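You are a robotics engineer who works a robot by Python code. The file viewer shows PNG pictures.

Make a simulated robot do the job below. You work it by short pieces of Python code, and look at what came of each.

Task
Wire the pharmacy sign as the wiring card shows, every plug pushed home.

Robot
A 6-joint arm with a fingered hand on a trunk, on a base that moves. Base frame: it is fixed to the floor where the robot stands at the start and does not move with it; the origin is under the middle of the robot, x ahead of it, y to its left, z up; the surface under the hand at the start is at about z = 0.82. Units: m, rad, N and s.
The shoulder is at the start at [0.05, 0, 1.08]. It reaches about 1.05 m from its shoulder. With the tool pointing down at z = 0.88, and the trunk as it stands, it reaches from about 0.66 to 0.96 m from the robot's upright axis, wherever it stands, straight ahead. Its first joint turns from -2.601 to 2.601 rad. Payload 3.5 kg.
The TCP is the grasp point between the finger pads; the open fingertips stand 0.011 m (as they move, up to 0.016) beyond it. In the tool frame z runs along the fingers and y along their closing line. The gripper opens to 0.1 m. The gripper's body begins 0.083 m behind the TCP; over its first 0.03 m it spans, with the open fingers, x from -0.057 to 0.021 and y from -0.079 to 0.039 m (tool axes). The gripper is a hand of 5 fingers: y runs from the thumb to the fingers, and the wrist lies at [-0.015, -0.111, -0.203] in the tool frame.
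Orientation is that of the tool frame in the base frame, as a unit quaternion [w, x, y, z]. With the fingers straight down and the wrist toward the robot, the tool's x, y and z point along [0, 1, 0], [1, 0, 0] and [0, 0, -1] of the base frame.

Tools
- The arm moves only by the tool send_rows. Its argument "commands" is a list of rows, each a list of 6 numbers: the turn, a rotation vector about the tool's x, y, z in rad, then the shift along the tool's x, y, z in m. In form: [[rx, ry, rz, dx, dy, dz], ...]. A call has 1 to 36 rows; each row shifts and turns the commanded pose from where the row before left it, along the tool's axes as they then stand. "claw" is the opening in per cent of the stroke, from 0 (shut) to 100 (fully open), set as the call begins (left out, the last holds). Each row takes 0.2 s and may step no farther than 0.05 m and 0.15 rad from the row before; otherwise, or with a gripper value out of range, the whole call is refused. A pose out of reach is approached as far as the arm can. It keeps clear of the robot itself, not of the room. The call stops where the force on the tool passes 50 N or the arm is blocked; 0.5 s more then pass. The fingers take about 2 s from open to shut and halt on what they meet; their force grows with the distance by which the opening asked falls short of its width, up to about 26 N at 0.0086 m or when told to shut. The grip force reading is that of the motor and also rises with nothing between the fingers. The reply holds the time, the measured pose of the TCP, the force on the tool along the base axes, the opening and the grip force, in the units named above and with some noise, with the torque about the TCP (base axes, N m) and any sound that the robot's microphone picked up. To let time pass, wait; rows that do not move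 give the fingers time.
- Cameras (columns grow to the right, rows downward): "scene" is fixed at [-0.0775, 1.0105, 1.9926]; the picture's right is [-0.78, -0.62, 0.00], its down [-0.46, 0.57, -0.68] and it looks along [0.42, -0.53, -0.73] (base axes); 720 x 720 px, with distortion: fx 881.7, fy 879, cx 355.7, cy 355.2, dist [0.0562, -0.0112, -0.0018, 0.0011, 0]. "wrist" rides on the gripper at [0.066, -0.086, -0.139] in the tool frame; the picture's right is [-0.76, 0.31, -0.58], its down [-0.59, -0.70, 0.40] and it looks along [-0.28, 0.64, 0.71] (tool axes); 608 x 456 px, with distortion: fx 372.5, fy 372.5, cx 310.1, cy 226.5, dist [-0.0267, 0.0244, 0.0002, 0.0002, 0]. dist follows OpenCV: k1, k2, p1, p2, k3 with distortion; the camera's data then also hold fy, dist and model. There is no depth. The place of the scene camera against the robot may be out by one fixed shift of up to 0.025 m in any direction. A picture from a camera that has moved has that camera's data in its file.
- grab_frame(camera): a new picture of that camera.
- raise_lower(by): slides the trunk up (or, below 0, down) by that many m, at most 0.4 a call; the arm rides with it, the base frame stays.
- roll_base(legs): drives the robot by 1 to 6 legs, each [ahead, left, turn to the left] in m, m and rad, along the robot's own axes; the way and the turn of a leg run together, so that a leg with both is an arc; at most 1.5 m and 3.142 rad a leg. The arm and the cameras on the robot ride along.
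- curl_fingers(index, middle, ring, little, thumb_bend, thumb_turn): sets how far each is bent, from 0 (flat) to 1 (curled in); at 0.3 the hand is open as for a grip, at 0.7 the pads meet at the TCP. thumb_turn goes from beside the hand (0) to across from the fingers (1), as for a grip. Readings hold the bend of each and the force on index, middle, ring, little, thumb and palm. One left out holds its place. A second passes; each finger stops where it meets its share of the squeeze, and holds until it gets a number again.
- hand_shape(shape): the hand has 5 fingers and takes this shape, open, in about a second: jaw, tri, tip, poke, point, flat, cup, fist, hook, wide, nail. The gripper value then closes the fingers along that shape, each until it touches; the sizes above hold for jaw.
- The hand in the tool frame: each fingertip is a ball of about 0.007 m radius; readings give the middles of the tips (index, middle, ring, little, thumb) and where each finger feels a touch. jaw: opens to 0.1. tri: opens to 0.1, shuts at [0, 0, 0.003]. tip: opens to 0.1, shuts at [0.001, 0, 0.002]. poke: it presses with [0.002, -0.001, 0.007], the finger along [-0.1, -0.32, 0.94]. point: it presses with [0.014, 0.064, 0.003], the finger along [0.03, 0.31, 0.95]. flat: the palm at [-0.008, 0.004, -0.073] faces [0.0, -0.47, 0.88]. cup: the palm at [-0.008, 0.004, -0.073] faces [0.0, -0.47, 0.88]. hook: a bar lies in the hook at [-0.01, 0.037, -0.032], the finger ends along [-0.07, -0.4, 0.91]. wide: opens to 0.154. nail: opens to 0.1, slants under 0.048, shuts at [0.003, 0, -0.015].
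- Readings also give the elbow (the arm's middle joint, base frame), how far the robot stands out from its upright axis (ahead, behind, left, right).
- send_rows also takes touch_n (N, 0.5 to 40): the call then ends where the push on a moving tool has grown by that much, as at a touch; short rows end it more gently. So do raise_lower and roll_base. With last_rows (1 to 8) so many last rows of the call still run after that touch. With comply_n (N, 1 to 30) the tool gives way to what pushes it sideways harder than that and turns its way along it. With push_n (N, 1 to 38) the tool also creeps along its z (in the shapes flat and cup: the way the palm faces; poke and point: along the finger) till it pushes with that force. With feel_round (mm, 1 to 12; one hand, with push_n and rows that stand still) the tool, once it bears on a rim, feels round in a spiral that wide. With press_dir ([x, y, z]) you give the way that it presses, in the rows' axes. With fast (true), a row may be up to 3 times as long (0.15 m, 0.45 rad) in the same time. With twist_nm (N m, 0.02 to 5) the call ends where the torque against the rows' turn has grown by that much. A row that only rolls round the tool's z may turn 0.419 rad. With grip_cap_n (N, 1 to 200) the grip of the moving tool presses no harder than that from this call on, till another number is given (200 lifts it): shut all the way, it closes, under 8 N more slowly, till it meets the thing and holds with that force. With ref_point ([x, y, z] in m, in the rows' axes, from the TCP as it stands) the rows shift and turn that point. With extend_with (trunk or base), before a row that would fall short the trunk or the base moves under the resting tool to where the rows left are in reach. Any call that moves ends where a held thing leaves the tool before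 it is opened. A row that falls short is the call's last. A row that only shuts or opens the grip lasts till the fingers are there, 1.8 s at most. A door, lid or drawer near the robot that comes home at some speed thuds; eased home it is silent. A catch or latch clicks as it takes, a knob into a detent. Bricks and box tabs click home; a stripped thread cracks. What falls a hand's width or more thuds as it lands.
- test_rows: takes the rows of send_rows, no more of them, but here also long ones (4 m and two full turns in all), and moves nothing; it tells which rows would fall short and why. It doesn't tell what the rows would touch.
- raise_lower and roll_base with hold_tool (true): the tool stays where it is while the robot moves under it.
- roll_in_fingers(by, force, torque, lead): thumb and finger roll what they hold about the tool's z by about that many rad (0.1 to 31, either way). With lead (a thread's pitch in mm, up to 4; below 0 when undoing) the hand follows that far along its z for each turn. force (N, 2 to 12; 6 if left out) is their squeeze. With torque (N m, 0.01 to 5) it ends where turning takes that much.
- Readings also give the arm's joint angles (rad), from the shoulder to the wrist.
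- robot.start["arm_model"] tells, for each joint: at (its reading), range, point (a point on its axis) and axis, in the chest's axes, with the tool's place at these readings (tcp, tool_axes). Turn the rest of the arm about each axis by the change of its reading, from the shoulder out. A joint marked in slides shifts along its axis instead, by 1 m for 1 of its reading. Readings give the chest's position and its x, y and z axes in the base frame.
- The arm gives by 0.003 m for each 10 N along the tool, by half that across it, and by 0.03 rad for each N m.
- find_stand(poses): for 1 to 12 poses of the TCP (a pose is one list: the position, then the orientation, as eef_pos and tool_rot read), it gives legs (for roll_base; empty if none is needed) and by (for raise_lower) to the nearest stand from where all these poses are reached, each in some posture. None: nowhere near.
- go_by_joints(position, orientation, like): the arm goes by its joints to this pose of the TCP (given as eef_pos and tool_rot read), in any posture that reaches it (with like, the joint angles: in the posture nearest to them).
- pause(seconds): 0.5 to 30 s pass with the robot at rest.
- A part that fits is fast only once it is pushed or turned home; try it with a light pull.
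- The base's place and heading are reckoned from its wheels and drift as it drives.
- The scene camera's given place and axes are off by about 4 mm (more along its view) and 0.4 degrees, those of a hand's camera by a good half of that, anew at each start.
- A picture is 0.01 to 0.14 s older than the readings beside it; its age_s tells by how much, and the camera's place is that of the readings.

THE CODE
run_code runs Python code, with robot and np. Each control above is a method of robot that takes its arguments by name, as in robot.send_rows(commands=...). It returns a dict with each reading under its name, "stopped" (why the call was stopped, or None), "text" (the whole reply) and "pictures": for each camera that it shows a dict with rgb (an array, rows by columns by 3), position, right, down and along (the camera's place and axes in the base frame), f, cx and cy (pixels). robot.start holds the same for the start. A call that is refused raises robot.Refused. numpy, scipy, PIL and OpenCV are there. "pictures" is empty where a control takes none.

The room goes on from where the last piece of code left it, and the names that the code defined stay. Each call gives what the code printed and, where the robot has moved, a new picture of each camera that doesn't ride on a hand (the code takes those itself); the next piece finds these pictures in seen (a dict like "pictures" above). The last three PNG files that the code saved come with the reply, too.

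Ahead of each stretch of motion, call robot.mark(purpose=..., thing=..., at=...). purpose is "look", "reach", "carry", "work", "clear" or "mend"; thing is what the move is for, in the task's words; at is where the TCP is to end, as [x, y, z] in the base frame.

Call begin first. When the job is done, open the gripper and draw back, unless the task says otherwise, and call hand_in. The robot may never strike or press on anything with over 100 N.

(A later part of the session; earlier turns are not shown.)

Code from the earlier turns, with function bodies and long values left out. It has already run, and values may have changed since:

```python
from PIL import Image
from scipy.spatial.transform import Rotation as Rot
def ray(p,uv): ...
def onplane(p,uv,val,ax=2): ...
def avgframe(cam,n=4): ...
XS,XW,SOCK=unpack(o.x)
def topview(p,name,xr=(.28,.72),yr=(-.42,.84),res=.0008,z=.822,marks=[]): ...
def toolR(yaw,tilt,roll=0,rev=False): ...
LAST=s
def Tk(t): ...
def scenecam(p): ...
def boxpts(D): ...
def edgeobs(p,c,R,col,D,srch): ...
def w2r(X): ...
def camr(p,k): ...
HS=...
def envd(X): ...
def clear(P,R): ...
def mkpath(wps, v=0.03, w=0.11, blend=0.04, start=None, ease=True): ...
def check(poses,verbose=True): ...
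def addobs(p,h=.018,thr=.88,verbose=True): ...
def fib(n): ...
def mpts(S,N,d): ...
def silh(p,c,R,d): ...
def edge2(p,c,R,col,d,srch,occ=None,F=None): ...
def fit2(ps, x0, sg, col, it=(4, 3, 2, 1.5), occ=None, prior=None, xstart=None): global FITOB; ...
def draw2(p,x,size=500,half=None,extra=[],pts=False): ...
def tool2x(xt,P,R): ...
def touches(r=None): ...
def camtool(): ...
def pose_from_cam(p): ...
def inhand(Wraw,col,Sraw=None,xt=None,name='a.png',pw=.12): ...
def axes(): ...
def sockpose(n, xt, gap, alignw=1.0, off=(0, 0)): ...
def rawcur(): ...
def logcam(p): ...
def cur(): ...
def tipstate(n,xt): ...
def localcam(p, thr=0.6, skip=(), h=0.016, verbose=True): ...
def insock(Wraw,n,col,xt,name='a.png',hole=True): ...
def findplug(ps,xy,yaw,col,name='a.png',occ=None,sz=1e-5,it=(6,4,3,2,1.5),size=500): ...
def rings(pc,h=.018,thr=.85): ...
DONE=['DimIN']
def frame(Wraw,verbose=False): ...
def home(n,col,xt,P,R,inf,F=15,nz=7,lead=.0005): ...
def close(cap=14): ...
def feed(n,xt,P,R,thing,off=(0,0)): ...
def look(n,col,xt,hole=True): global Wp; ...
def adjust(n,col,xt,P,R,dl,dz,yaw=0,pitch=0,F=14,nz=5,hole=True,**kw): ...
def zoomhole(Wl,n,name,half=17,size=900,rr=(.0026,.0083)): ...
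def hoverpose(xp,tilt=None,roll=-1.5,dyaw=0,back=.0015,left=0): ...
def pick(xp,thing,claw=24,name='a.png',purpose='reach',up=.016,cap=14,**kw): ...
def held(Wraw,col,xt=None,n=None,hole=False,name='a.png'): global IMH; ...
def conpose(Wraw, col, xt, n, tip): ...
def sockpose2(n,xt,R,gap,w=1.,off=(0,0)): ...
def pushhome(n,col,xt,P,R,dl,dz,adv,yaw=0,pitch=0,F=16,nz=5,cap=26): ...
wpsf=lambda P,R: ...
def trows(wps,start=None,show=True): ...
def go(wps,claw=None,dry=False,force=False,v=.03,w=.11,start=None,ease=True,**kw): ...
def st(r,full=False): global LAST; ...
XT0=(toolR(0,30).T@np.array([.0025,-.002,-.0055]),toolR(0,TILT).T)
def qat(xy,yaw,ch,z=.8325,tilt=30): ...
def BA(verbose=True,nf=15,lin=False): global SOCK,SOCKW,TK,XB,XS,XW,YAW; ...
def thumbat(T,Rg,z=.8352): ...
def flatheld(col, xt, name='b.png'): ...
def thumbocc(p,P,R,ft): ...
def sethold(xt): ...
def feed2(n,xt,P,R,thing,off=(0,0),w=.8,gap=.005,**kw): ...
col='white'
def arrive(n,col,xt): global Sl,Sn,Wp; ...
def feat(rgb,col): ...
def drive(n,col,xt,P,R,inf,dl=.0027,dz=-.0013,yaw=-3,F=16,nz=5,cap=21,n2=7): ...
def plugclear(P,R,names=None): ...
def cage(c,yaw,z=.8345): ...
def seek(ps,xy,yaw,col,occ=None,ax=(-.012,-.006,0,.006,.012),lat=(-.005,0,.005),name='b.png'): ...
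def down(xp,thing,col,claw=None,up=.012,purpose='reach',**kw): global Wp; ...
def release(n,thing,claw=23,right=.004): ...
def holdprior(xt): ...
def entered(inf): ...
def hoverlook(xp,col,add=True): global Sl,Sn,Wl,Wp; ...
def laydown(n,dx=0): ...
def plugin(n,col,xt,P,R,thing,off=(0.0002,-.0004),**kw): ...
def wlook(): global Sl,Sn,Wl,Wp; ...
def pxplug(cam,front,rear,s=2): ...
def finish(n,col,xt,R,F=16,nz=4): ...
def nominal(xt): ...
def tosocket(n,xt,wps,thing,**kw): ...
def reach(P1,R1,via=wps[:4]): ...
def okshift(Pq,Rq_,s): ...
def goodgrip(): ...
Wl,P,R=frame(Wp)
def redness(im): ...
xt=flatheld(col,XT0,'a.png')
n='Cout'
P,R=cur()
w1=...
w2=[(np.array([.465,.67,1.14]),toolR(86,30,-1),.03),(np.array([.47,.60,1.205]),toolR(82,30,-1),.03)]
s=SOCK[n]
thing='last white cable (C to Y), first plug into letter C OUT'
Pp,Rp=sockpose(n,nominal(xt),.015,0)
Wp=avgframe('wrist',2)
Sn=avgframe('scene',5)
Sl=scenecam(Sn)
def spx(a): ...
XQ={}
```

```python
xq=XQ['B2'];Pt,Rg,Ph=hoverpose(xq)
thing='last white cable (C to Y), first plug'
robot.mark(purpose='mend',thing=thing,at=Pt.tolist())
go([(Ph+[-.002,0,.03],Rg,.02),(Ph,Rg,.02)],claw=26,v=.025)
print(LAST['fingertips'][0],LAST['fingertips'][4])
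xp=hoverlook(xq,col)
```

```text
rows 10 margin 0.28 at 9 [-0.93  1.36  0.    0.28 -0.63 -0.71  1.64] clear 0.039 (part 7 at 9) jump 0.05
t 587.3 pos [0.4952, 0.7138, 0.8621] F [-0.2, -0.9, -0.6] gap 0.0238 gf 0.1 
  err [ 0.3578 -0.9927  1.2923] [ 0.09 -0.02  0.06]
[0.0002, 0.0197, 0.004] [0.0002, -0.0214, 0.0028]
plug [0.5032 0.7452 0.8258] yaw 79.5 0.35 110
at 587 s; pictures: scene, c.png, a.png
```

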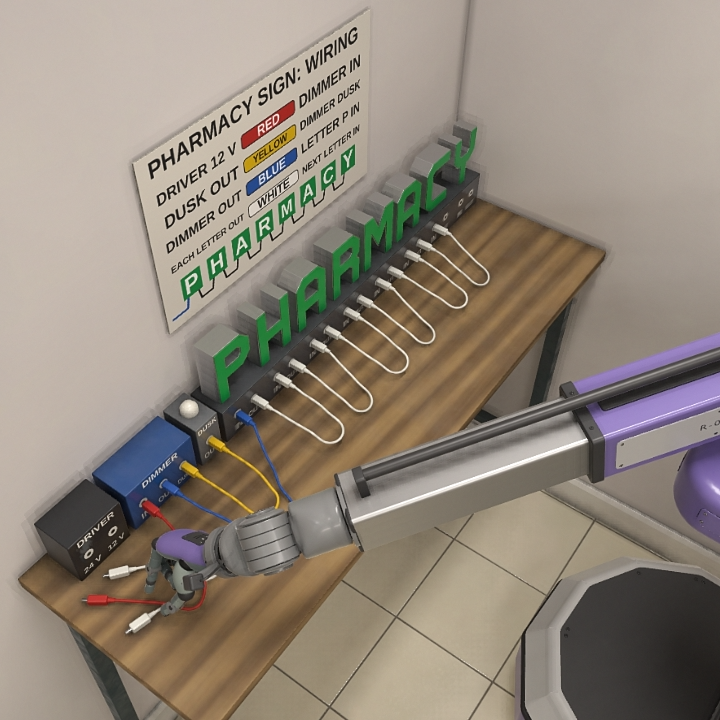

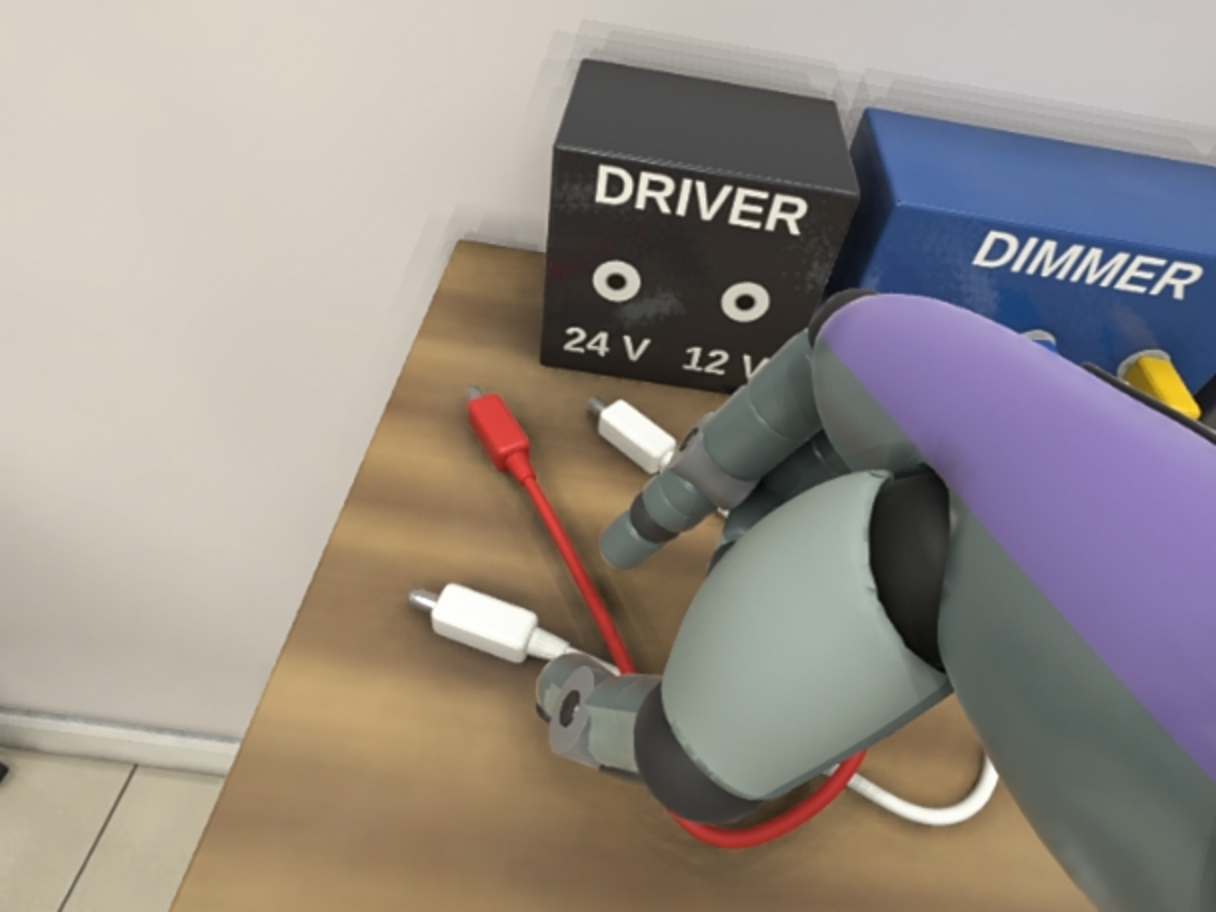

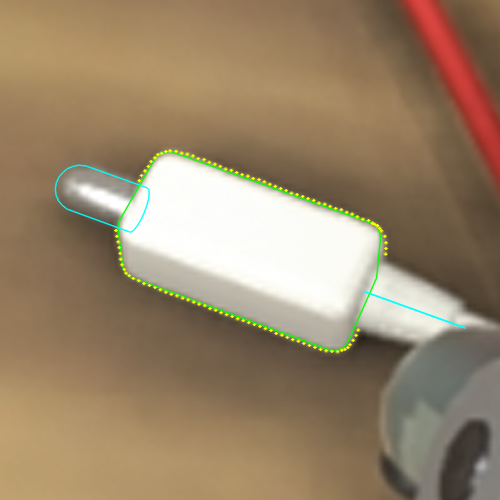

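```python
ok,xq=down(xp,thing,col,up=.014,back=.0012,left=.0008,dyaw=1,purpose='mend')
print(ok,xq)
if ok:
    close(16);xt=flatheld(col,XT0,'a.png');holdprior(xt);print(goodgrip())
```

```text
rows 13 margin 0.10 at 12 [-0.94  1.32  0.    0.31 -0.65 -0.67  1.66] clear 0.003 (part 7 at 12) jump 0.01
t 590.5 pos [0.504, 0.7427, 0.833] F [0.2, -0.6, 1.0] gap 0.0231 gf 0.1 STOP stopped in row 12: the force on the tool changed by as much as
  err [-0.4525 -0.1034  7.356 ] [-0.13  0.09 -0.06]
plug [0.503  0.7447 0.8258] yaw 79.0 0.17 125
z 0.8333 hand off [-0.3  0.4  0.9] dyaw -0.5 [0.0, 0.1, 0.0, 0.1, 0.8, 0.0] [0.0002, 0.0197, 0.004] [0.0002, -0.0214, 0.0028]
True [0.503  0.7447 0.8258 1.3796 0.     0.     0.0274 0.0117 0.0117]
t 592.6 pos [0.5025, 0.7433, 0.8329] F [-0.3, -0.2, 2.1] gap 0.0061 gf 15.8 
[12.5, 0.0, 0.0, 0.1, 14.9, 0.1] [0.0048, 0.012, 0.003] [-0.0002, -0.0089, 0.0021]
flat in hand [ 4.6 -2.  -4.8] ypr [12.6  0.1 -0.5] z 0.8275 0.19 60
False
at 593 s; pictures: scene, b.png, a.png
```

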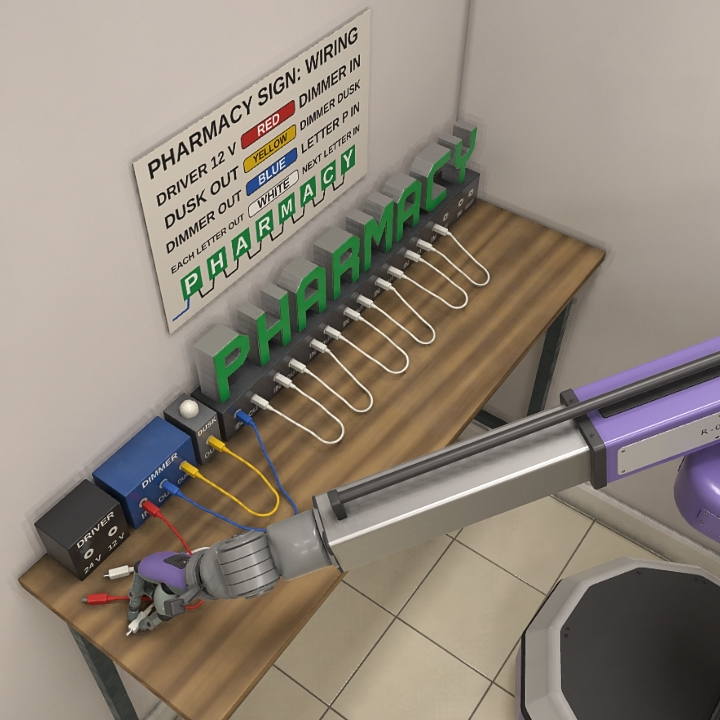

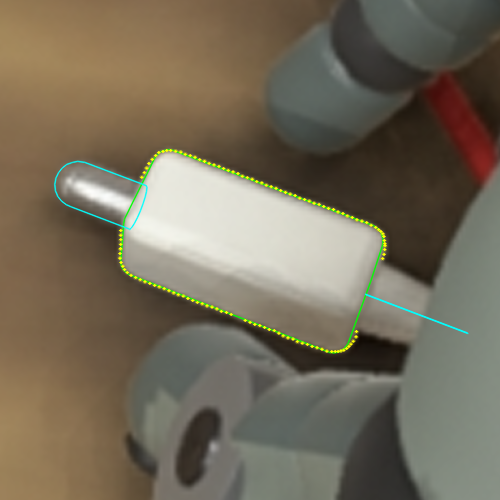

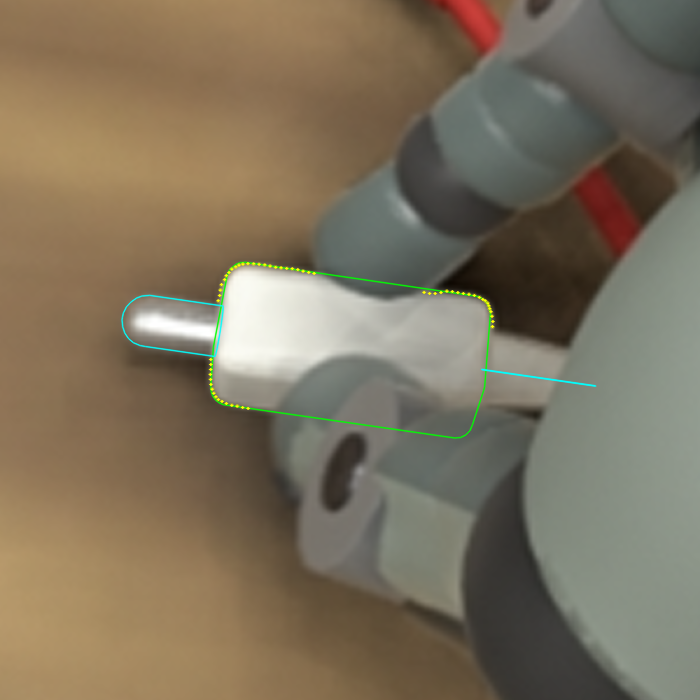

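```python
P,R=cur()
robot.mark(purpose='mend',thing=thing,at=(P+[0,0,.003]).tolist())
st(robot.send_rows(commands=[[0,0,0,*(R.T@[0,0,.001])],[0,0,0,*(R.T@[0,0,.001])],[0,0,0,*(R.T@[0,0,.001])]],claw=26))
P,R=wlook()
xq=seek([Wl],xq[:2],86,col,[thumbocc(Wl,P,R,LAST['fingertips'])],ax=(-.003,0,.003),lat=(-.003,0,.003),name='a.png')
print(LAST['fingertips'][0],LAST['fingertips'][4])
for dy in (0,5):
    Pt,Rg,Ph=hoverpose(xq,dyaw=dy);print((Pt-P)*1000,np.degrees(Rot.from_matrix(Rg@R.T).as_rotvec()))
```

```text
t 594.8 pos [0.5032, 0.7417, 0.8342] F [0.0, 0.1, 0.0] gap 0.024 gf 0.2 
plug [0.5054 0.7451 0.8258] yaw 77.7 0.14 94
[-0.0002, 0.0201, 0.0032] [0.0012, -0.0204, 0.0027]
[ 1.7042  0.7775 -1.5677] [ 0.1275 -0.0657 -2.7116]
[ 1.8769  0.7864 -1.5677] [ 0.1302 -0.06    2.2884]
at 595 s; pictures: scene, c.png, a.png
```

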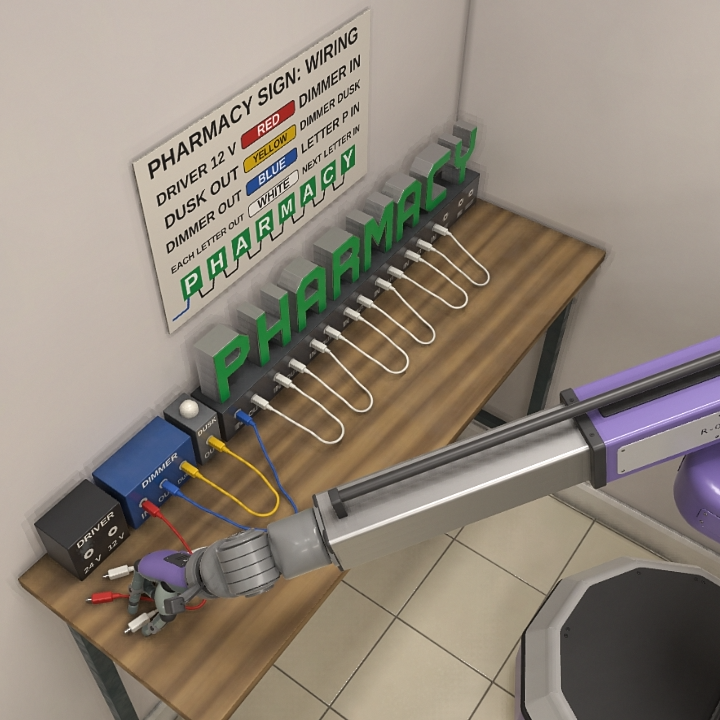

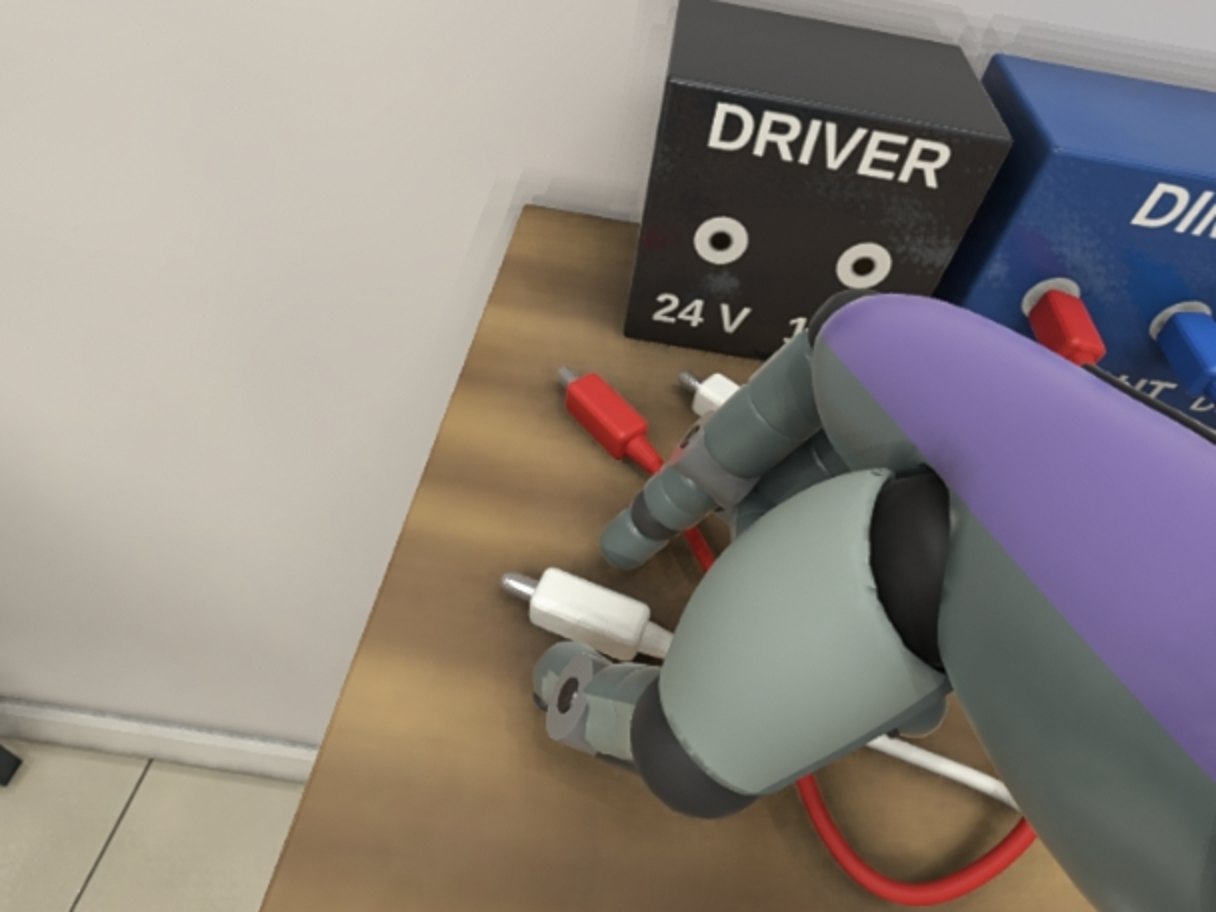

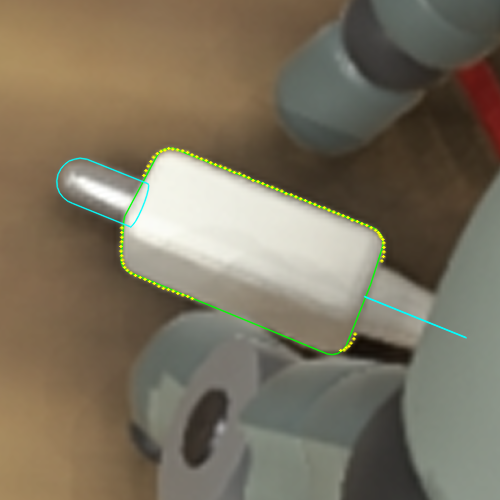

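```python
Pt,Rg,Ph=hoverpose(xq,dyaw=5,back=.0015,left=.0005)
robot.mark(purpose='mend',thing=thing,at=Pt.tolist())
go([(Pt+[0,0,.0002],Rg,.001)],ease=False)
close(14);xt=flatheld(col,XT0,'a.png');holdprior(xt);print(goodgrip())
```

```text
rows 2 margin 0.11 at 0 [-0.94  1.33  0.    0.31 -0.62 -0.67  1.62] clear 0.009 (part 7 at 1) jump 0.03
t 595.8 pos [0.5039, 0.743, 0.8335] F [-0.4, -1.1, -0.5] gap 0.0307 gf 0.0 
  err [-0.5427  1.1842  1.5807] [-0.02 -0.18  0.33]
t 598.7 pos [0.5046, 0.7429, 0.8322] F [1.1, 0.4, 1.8] gap 0.007 gf 12.2 
[12.1, 0.0, 0.0, 0.0, 14.2, 0.0] [0.0018, 0.014, 0.0028] [0.0011, -0.007, 0.0029]
flat in hand [ 3.2 -4.1 -4.7] ypr [-1.5 -0.2  0.8] z 0.8275 0.14 55
True
at 599 s; pictures: scene, a.png
```

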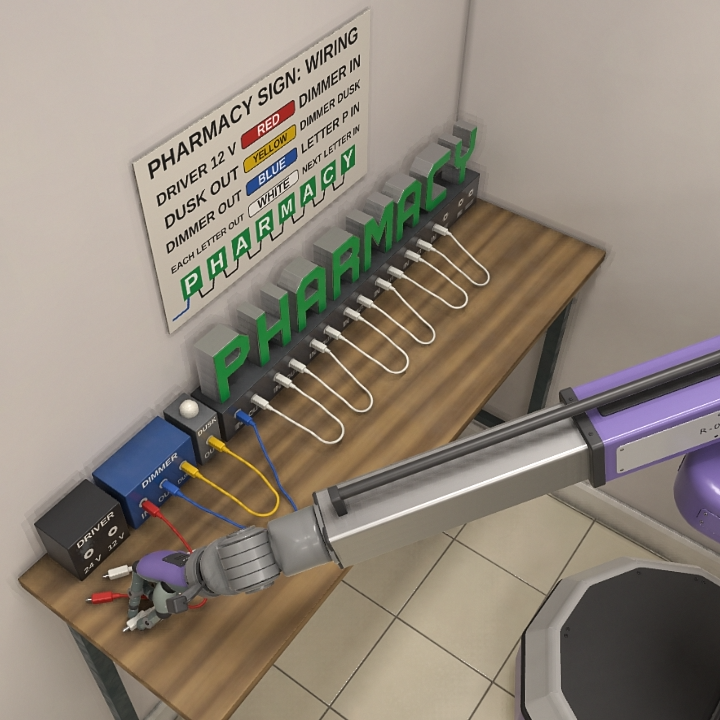

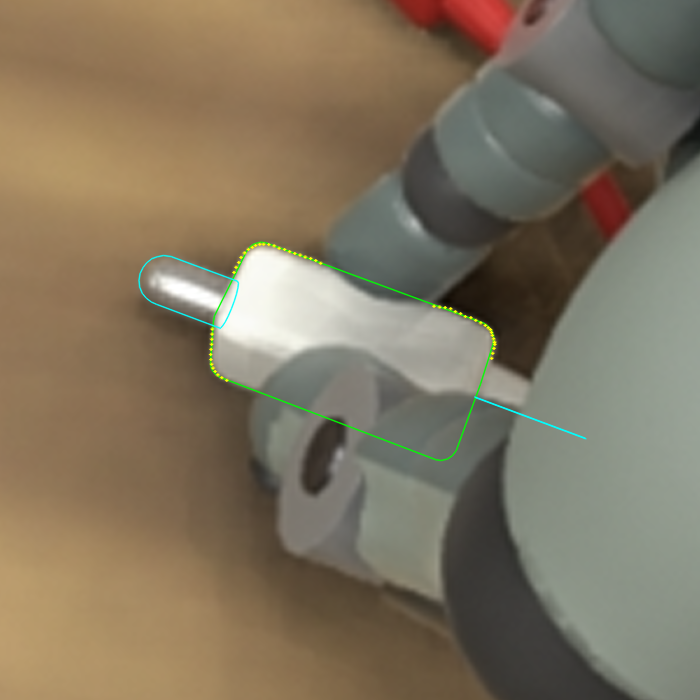

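```python
P,R=cur();thing='last white cable (C to Y), first plug into letter C OUT'
Pp,Rp=sockpose(n,nominal(xt),.015,0)
robot.mark(purpose='carry',thing=thing,at=Pp.tolist())
w1=[(P+[-.006,.001,.005],R,.004),(np.array([.45,.74,.840]),toolR(78,30,-1.5),.02),(np.array([.405,.71,.848]),toolR(76,30,-1.5),.02)]
go(w1,v=.014,grip_cap_n=18)
print(LAST['finger forces'],LAST['fingertips'][0],LAST['fingertips'][4])
Wp=avgframe('wrist',2);Image.fromarray(Wp['rgb']).resize((1216,912),Image.BICUBIC).save('c.png')
Sn=avgframe('scene',3);Sl=scenecam(Sn);topview(Sl,'a.png',(.32,.68),(.46,.86),.0004)
```

```text
rows 10 margin 0.11 at 0 [-0.93  1.33  0.    0.31 -0.61 -0.65  1.59] clear 0.009 (part 7 at 0) jump 0.06
t 601.1 pos [0.404, 0.7106, 0.848] F [0.2, -0.4, -0.1] gap 0.0115 gf 8.3 
  err [-0.2157  1.1428  0.6346] [-0.22  0.1  -0.09]
[8.0, 0.0, 0.0, 0.0, 8.1, 0.1] [0.0011, 0.0155, 0.0031] [0.0011, -0.007, 0.0029]
at 602 s; pictures: scene, c.png, a.png
```

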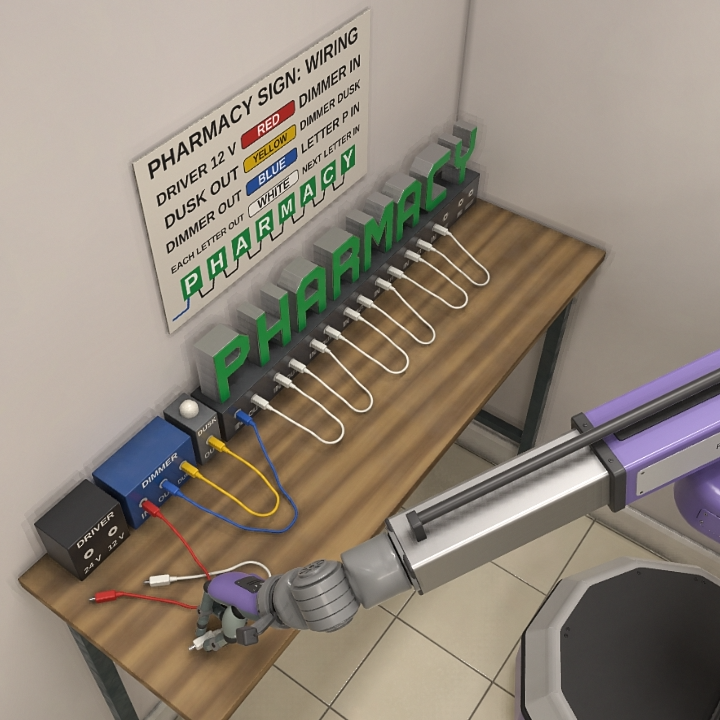

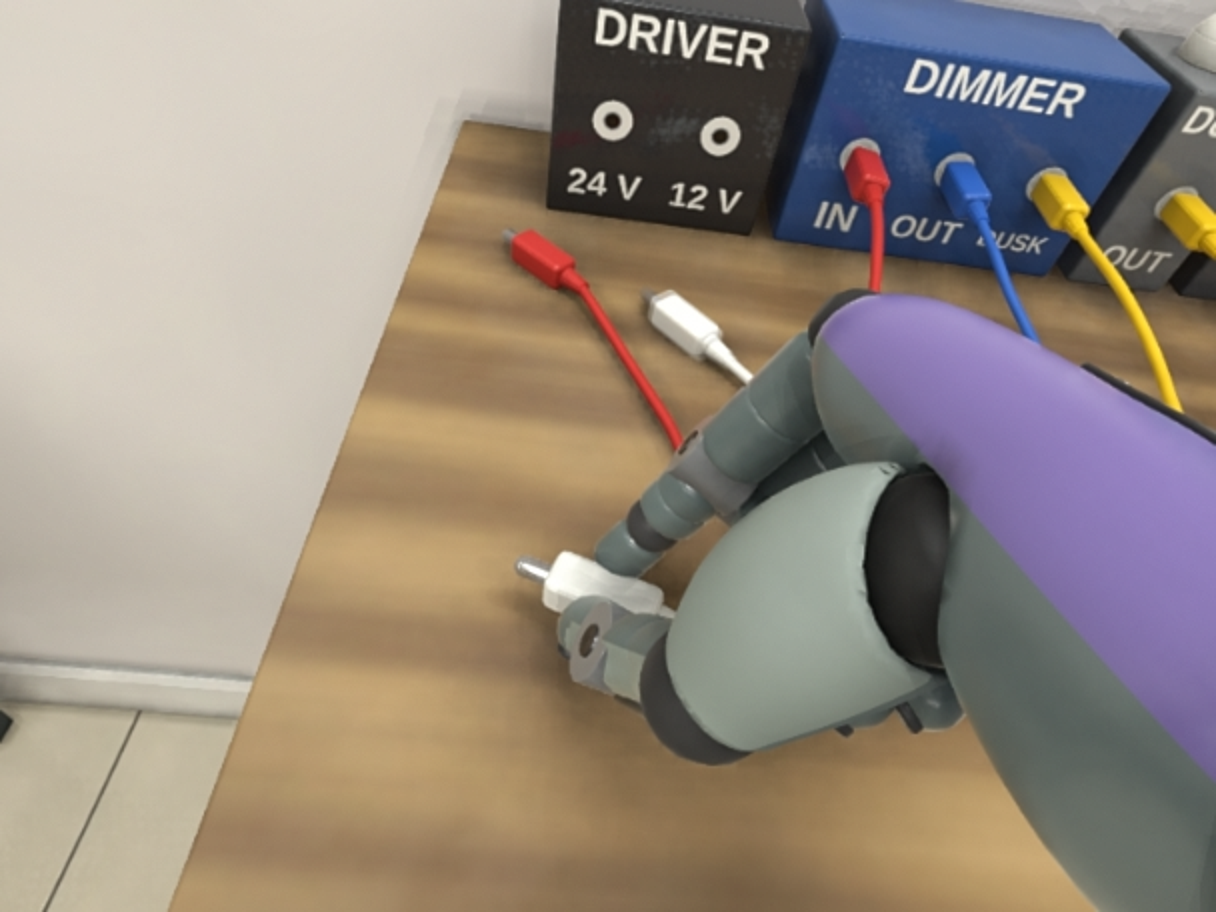

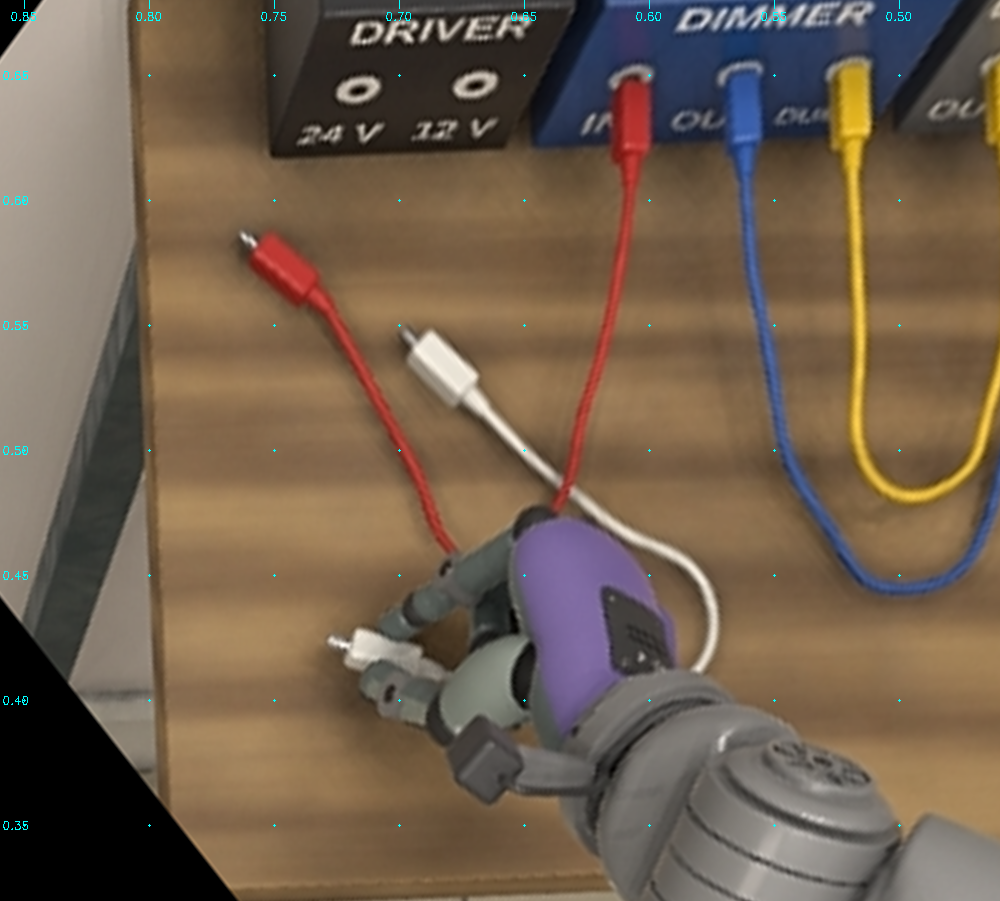

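```python
w1=[(np.array([.395,.66,.885]),toolR(70,30,-1.5),.02),(np.array([.395,.56,.93]),toolR(55,30,-1),.03),(np.array([.405,.45,.985]),toolR(42,30,-1),.03),(np.array([.43,.385,1.06]),toolR(32,30,-1),.03)]
if go(w1,v=.02,dry=True):
    go(w1,v=.02,grip_cap_n=18)
    print(LAST['finger forces'],LAST['fingertips'][0],LAST['fingertips'][4])
    Wp=avgframe('wrist',2);Image.fromarray(Wp['rgb']).resize((1216,912),Image.BICUBIC).save('c.png')
    Sn=avgframe('scene',3);Image.fromarray(Sn['rgb'][380:680,40:400]).resize((1080,900),Image.BICUBIC).save('a.png')
```

```text
rows 17 margin 0.25 at 16 [-0.84  1.64  0.    0.05 -0.79 -1.4   2.06] clear 0.028 (part 7 at 0) jump 0.05
rows 17 margin 0.25 at 16 [-0.84  1.64  0.    0.05 -0.79 -1.4   2.06] clear 0.028 (part 7 at 0) jump 0.05
t 606.1 pos [0.4266, 0.3845, 1.0594] F [0.8, 0.3, -0.2] gap 0.0079 gf 8.3 
  err [-3.8118 -0.8908 -0.401 ] [ 0.12  0.03 -0.18]
[8.0, 0.0, 0.1, 0.1, 8.0, 0.0] [0.0011, 0.0155, 0.0031] [0.0022, -0.0065, 0.0027]
at 606 s; pictures: scene, c.png, a.png
```

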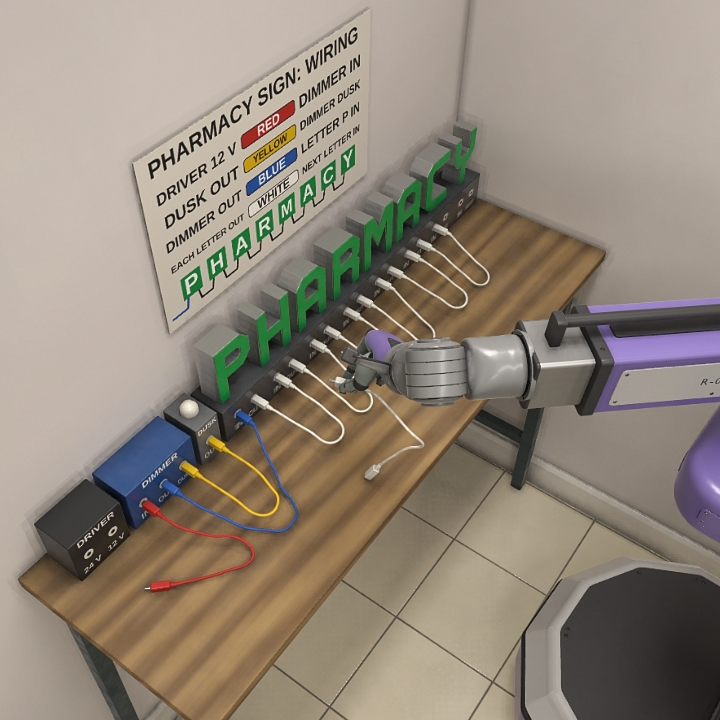

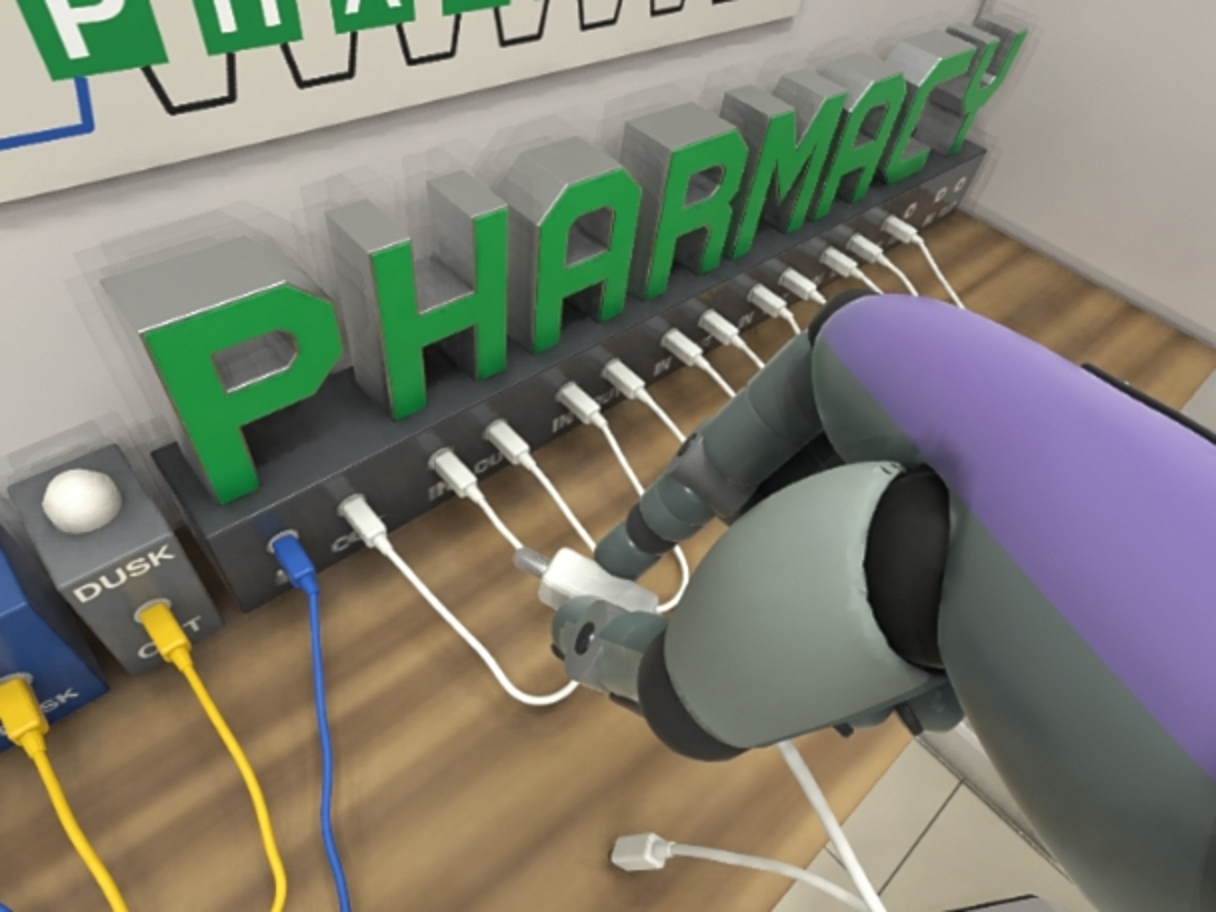

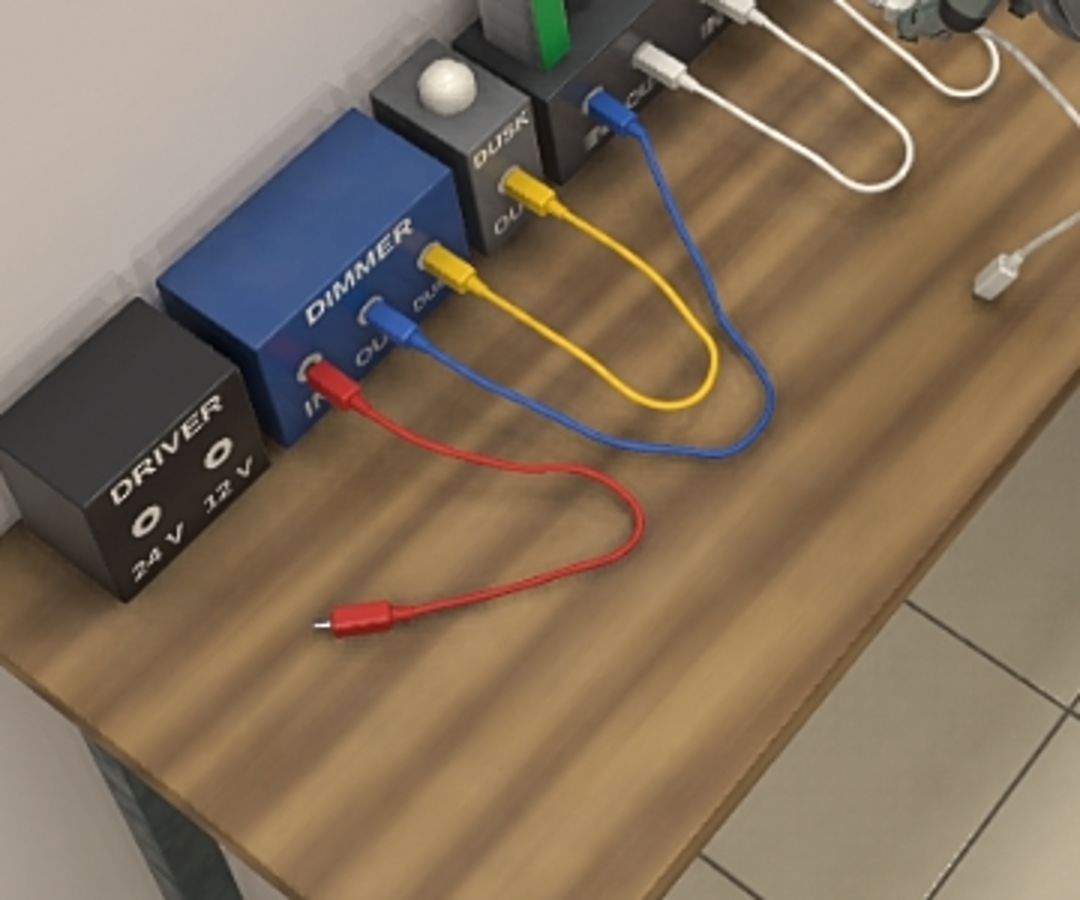

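```python
w2=[(np.array([.46,.35,1.15]),toolR(27,30,-.5),.03),(np.array([.535,.22,1.2]),toolR(18,30),.04),(np.array([.59,.0,1.2]),toolR(10,30),.04),(np.array([.62,-.16,1.185]),toolR(4,30),.03),(np.array([.628,-.235,1.15]),toolR(2,30),.02)]
if go(w2,v=.03,dry=True):
    go(w2,v=.03,grip_cap_n=19)
    print(LAST['finger forces'],LAST['fingertips'][0],LAST['fingertips'][4])
    Wp=avgframe('wrist',2);Image.fromarray(Wp['rgb']).resize((1216,912),Image.BICUBIC).save('c.png')
    Sn=avgframe('scene',3);Image.fromarray(Sn['rgb'][60:340,380:660]).resize((980,980),Image.BICUBIC).save('a.png')
```

```text
rows 26 margin 0.25 at 0 [-0.84  1.65  0.    0.05 -0.79 -1.42  2.06] clear 0.083 (part 2 at 25) jump 0.07
rows 26 margin 0.25 at 0 [-0.84  1.65  0.    0.05 -0.79 -1.42  2.06] clear 0.083 (part 2 at 25) jump 0.07
t 612.6 pos [0.6296, -0.2331, 1.1504] F [-0.6, -0.5, 0.3] gap 0.0047 gf 8.8 
  err [2.7836 1.1838 0.1631] [ 0.08 -0.1   0.3 ]
[9.0, 0.1, 0.0, 0.0, 9.1, 0.1] [0.0014, 0.014, 0.0035] [0.0029, -0.0078, 0.0042]
at 613 s; pictures: scene, c.png, a.png
```

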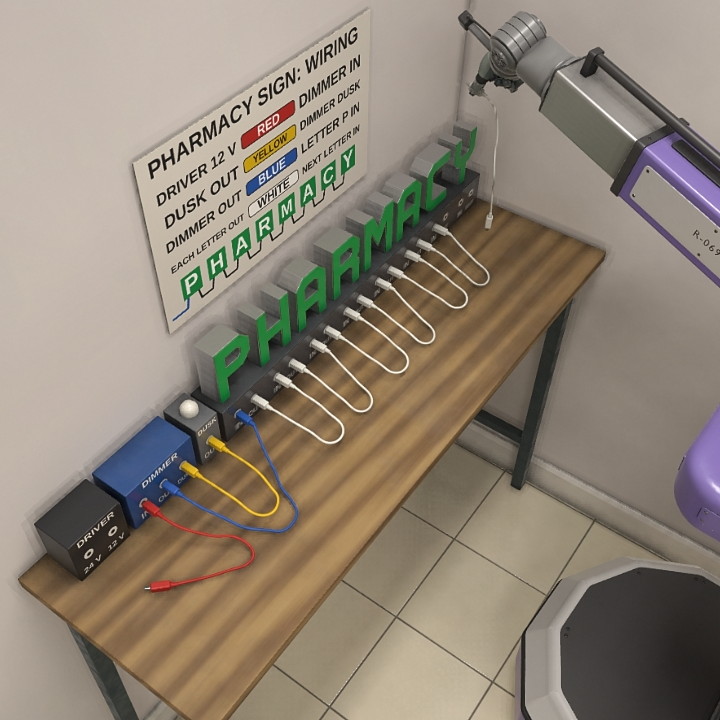

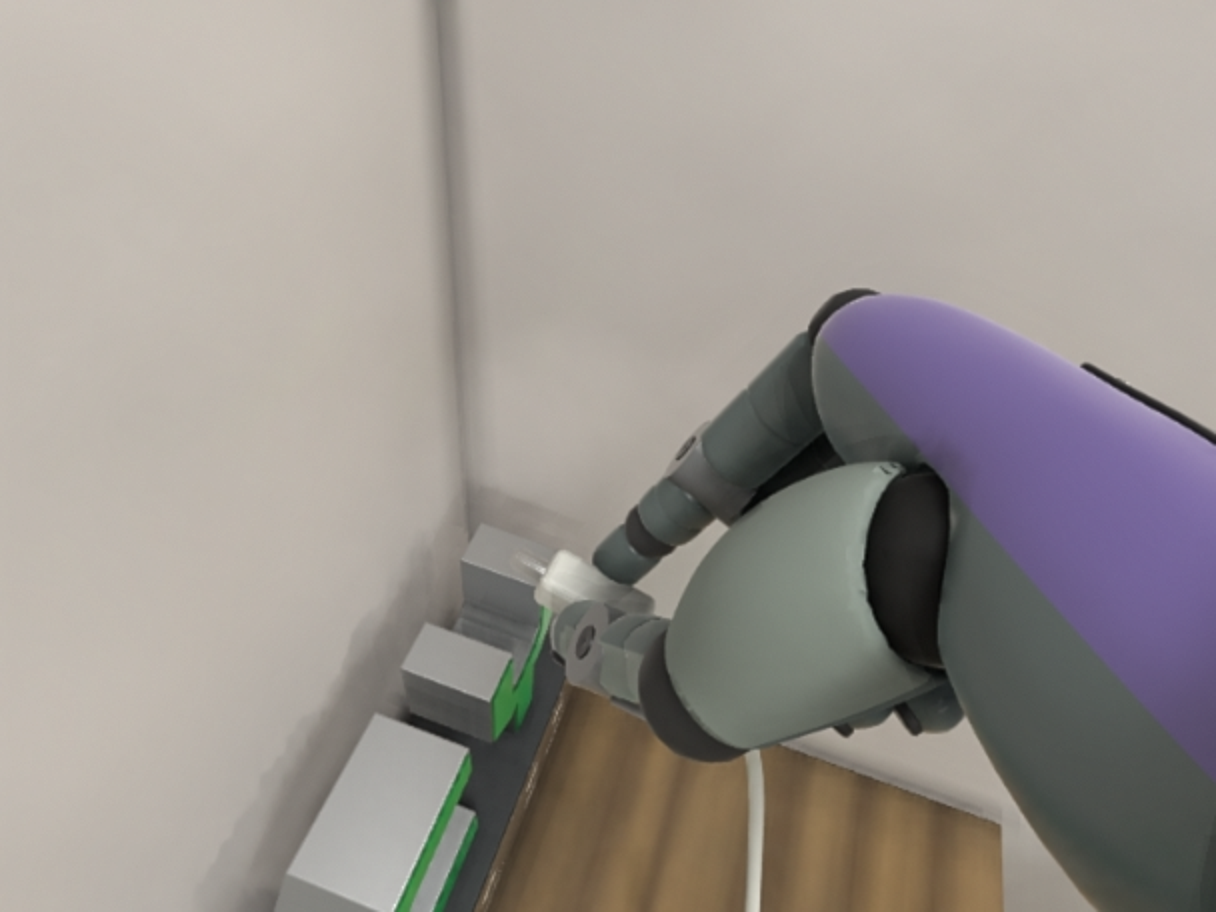

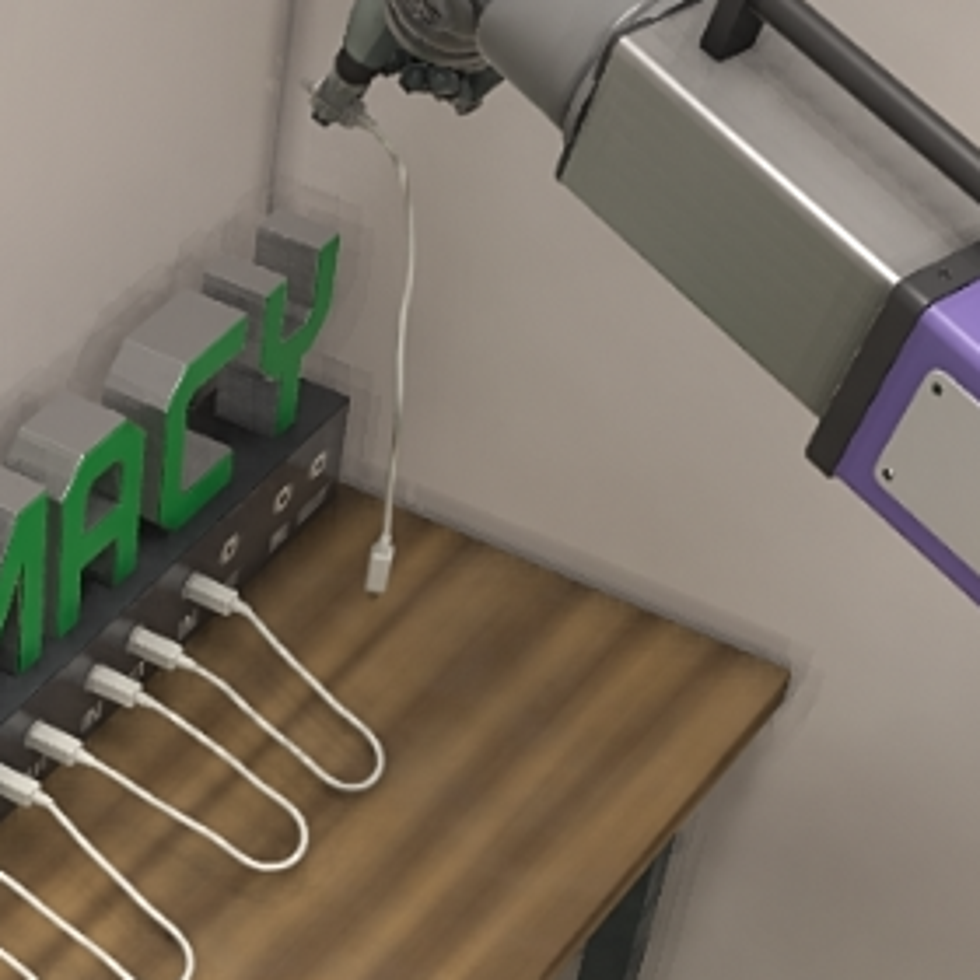

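```python
Sl=scenecam(Sn)
for px in [(345,485),(560,575),(785,668)]:print(onplane(Sl,np.array(px)/3.5+[380,60],.82).round(3))
for y in (-.27,-.29,-.31,-.32):
    o=[]
    for h in (-20,0,20,40,60):
        Pt,Rg,Ph=hoverpose(np.array([.54,y,.826,np.radians(h)]))
        o.append(round(min(min((p+Rg@np.array(c))[1]-r for c,r in HS+[((0,.02,0),.007)]) for p in (Pt,)),3))
    print(y,o)
```

```text
[ 0.664 -0.359  0.82 ]
[ 0.517 -0.364  0.82 ]
[ 0.375 -0.37   0.82 ]
-0.27 [np.float64(-0.301), np.float64(-0.313), np.float64(-0.333), np.float64(-0.352), np.float64(-0.365)]
-0.29 [np.float64(-0.321), np.float64(-0.333), np.float64(-0.353), np.float64(-0.372), np.float64(-0.385)]
-0.31 [np.float64(-0.341), np.float64(-0.353), np.float64(-0.373), np.float64(-0.392), np.float64(-0.405)]
-0.32 [np.float64(-0.351), np.float64(-0.363), np.float64(-0.383), np.float64(-0.402), np.float64(-0.415)]
at 613 s; pictures: none, as the robot has not moved
```

```python
Wl,P,R=frame(Wp)
def vplane(cam,pts):
    o=cam['position'];ds=np.array([ray(cam,np.array(p))[1] for p in pts]);h=ds[:,:2]/np.linalg.norm(ds[:,:2],axis=1)[:,None];print(np.degrees(np.arctan2(h[:,1],h[:,0])).round(2));return o[:2],h.mean(0)
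g=Sn['rgb'].astype(float).mean(2);ps=[(455+np.argmin(g[v,455:470]),v) for v in (50,70,90,110)];print(ps)
g=Wp['rgb'].astype(float).mean(2);pw=[(205+np.argmin(g[v,205:245]),v) for v in (10,60,120,180,230)];print(pw)
o1,h1=vplane(Sl,ps);o2,h2=vplane(Wl,pw);t=np.linalg.solve(np.array([h1,-h2]).T,o2-o1);print(o1+h1*t[0])
# skirting / wall foot seen in the scene picture
for px in [(556,459),(600,482),(540,450)]:print(onplane(Sl,np.array(px),0.0).round(3),onplane(Sl,np.array(px),0.08).round(3))
Image.fromarray(Sn['rgb'][380:560,480:720]).resize((960,720),Image.BICUBIC).save('a.png')
```

```text
[(np.int64(464), 50), (np.int64(462), 70), (np.int64(469), 90), (np.int64(457), 110)]
[(np.int64(219), 10), (np.int64(222), 60), (np.int64(225), 120), (np.int64(228), 180), (np.int64(231), 230)]
[-59.21 -59.22 -59.86 -59.16]
[-59.38 -59.37 -59.27 -59.12 -59.06]
[-0.9608  2.5004]
[ 0.383 -0.473  0.   ] [ 0.364 -0.414  0.08 ]
[ 0.253 -0.48   0.   ] [ 0.24 -0.42  0.08]
[ 0.433 -0.473  0.   ] [ 0.412 -0.413  0.08 ]
at 613 s; pictures: a.png
```

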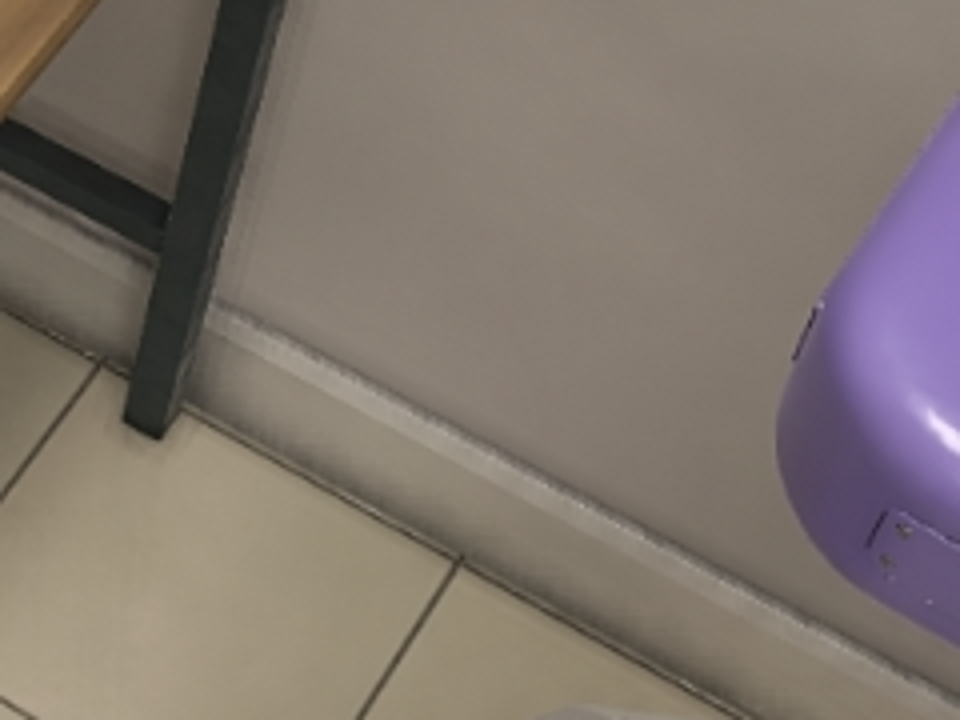

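```python
for px in [(100,358),(460,560),(740,715),(200,412)]:print('foot',onplane(Sl,np.array(px)/4+[480,380],0.0).round(3))
for px in [(230,307),(560,490),(900,680)]:print('top back',[onplane(Sl,np.array(px)/4+[480,380],z).round(3) for z in (.06,.07,.08)])
for px in [(230,330),(545,503),(890,695)]:print('top front',[onplane(Sl,np.array(px)/4+[480,380],z).round(3) for z in (.06,.07,.08)])
print(o1,h1,[o1+h1*(x-o1[0])/h1[0] for x in (.72,.74,.76,.78)])
```

```text
foot [ 0.473 -0.356  0.   ]
foot [ 0.208 -0.365  0.   ]
foot [ 0.019 -0.372 -0.   ]
foot [ 0.397 -0.36   0.   ]
top back [array([ 0.411, -0.404,  0.06 ]), array([ 0.408, -0.397,  0.07 ]), array([ 0.406, -0.39 ,  0.08 ])]
top back [array([ 0.174, -0.41 ,  0.06 ]), array([ 0.173, -0.402,  0.07 ]), array([ 0.172, -0.395,  0.08 ])]
top back [array([-0.048, -0.413,  0.06 ]), array([-0.048, -0.406,  0.07 ]), array([-0.048, -0.399,  0.08 ])]
top front [array([ 0.401, -0.388,  0.06 ]), array([ 0.399, -0.381,  0.07 ]), array([ 0.396, -0.373,  0.08 ])]
top front [array([ 0.177, -0.395,  0.06 ]), array([ 0.176, -0.388,  0.07 ]), array([ 0.175, -0.38 ,  0.08 ])]
top front [array([-0.047, -0.4  ,  0.06 ]), array([-0.048, -0.393,  0.07 ]), array([-0.048, -0.385,  0.08 ])]
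[-0.0726  1.0007] [ 0.5096 -0.8604] [array([ 0.72  , -0.3377]), array([ 0.74  , -0.3715]), array([ 0.76  , -0.4052]), array([ 0.78 , -0.439])]
at 613 s; pictures: none, as the robot has not moved
```

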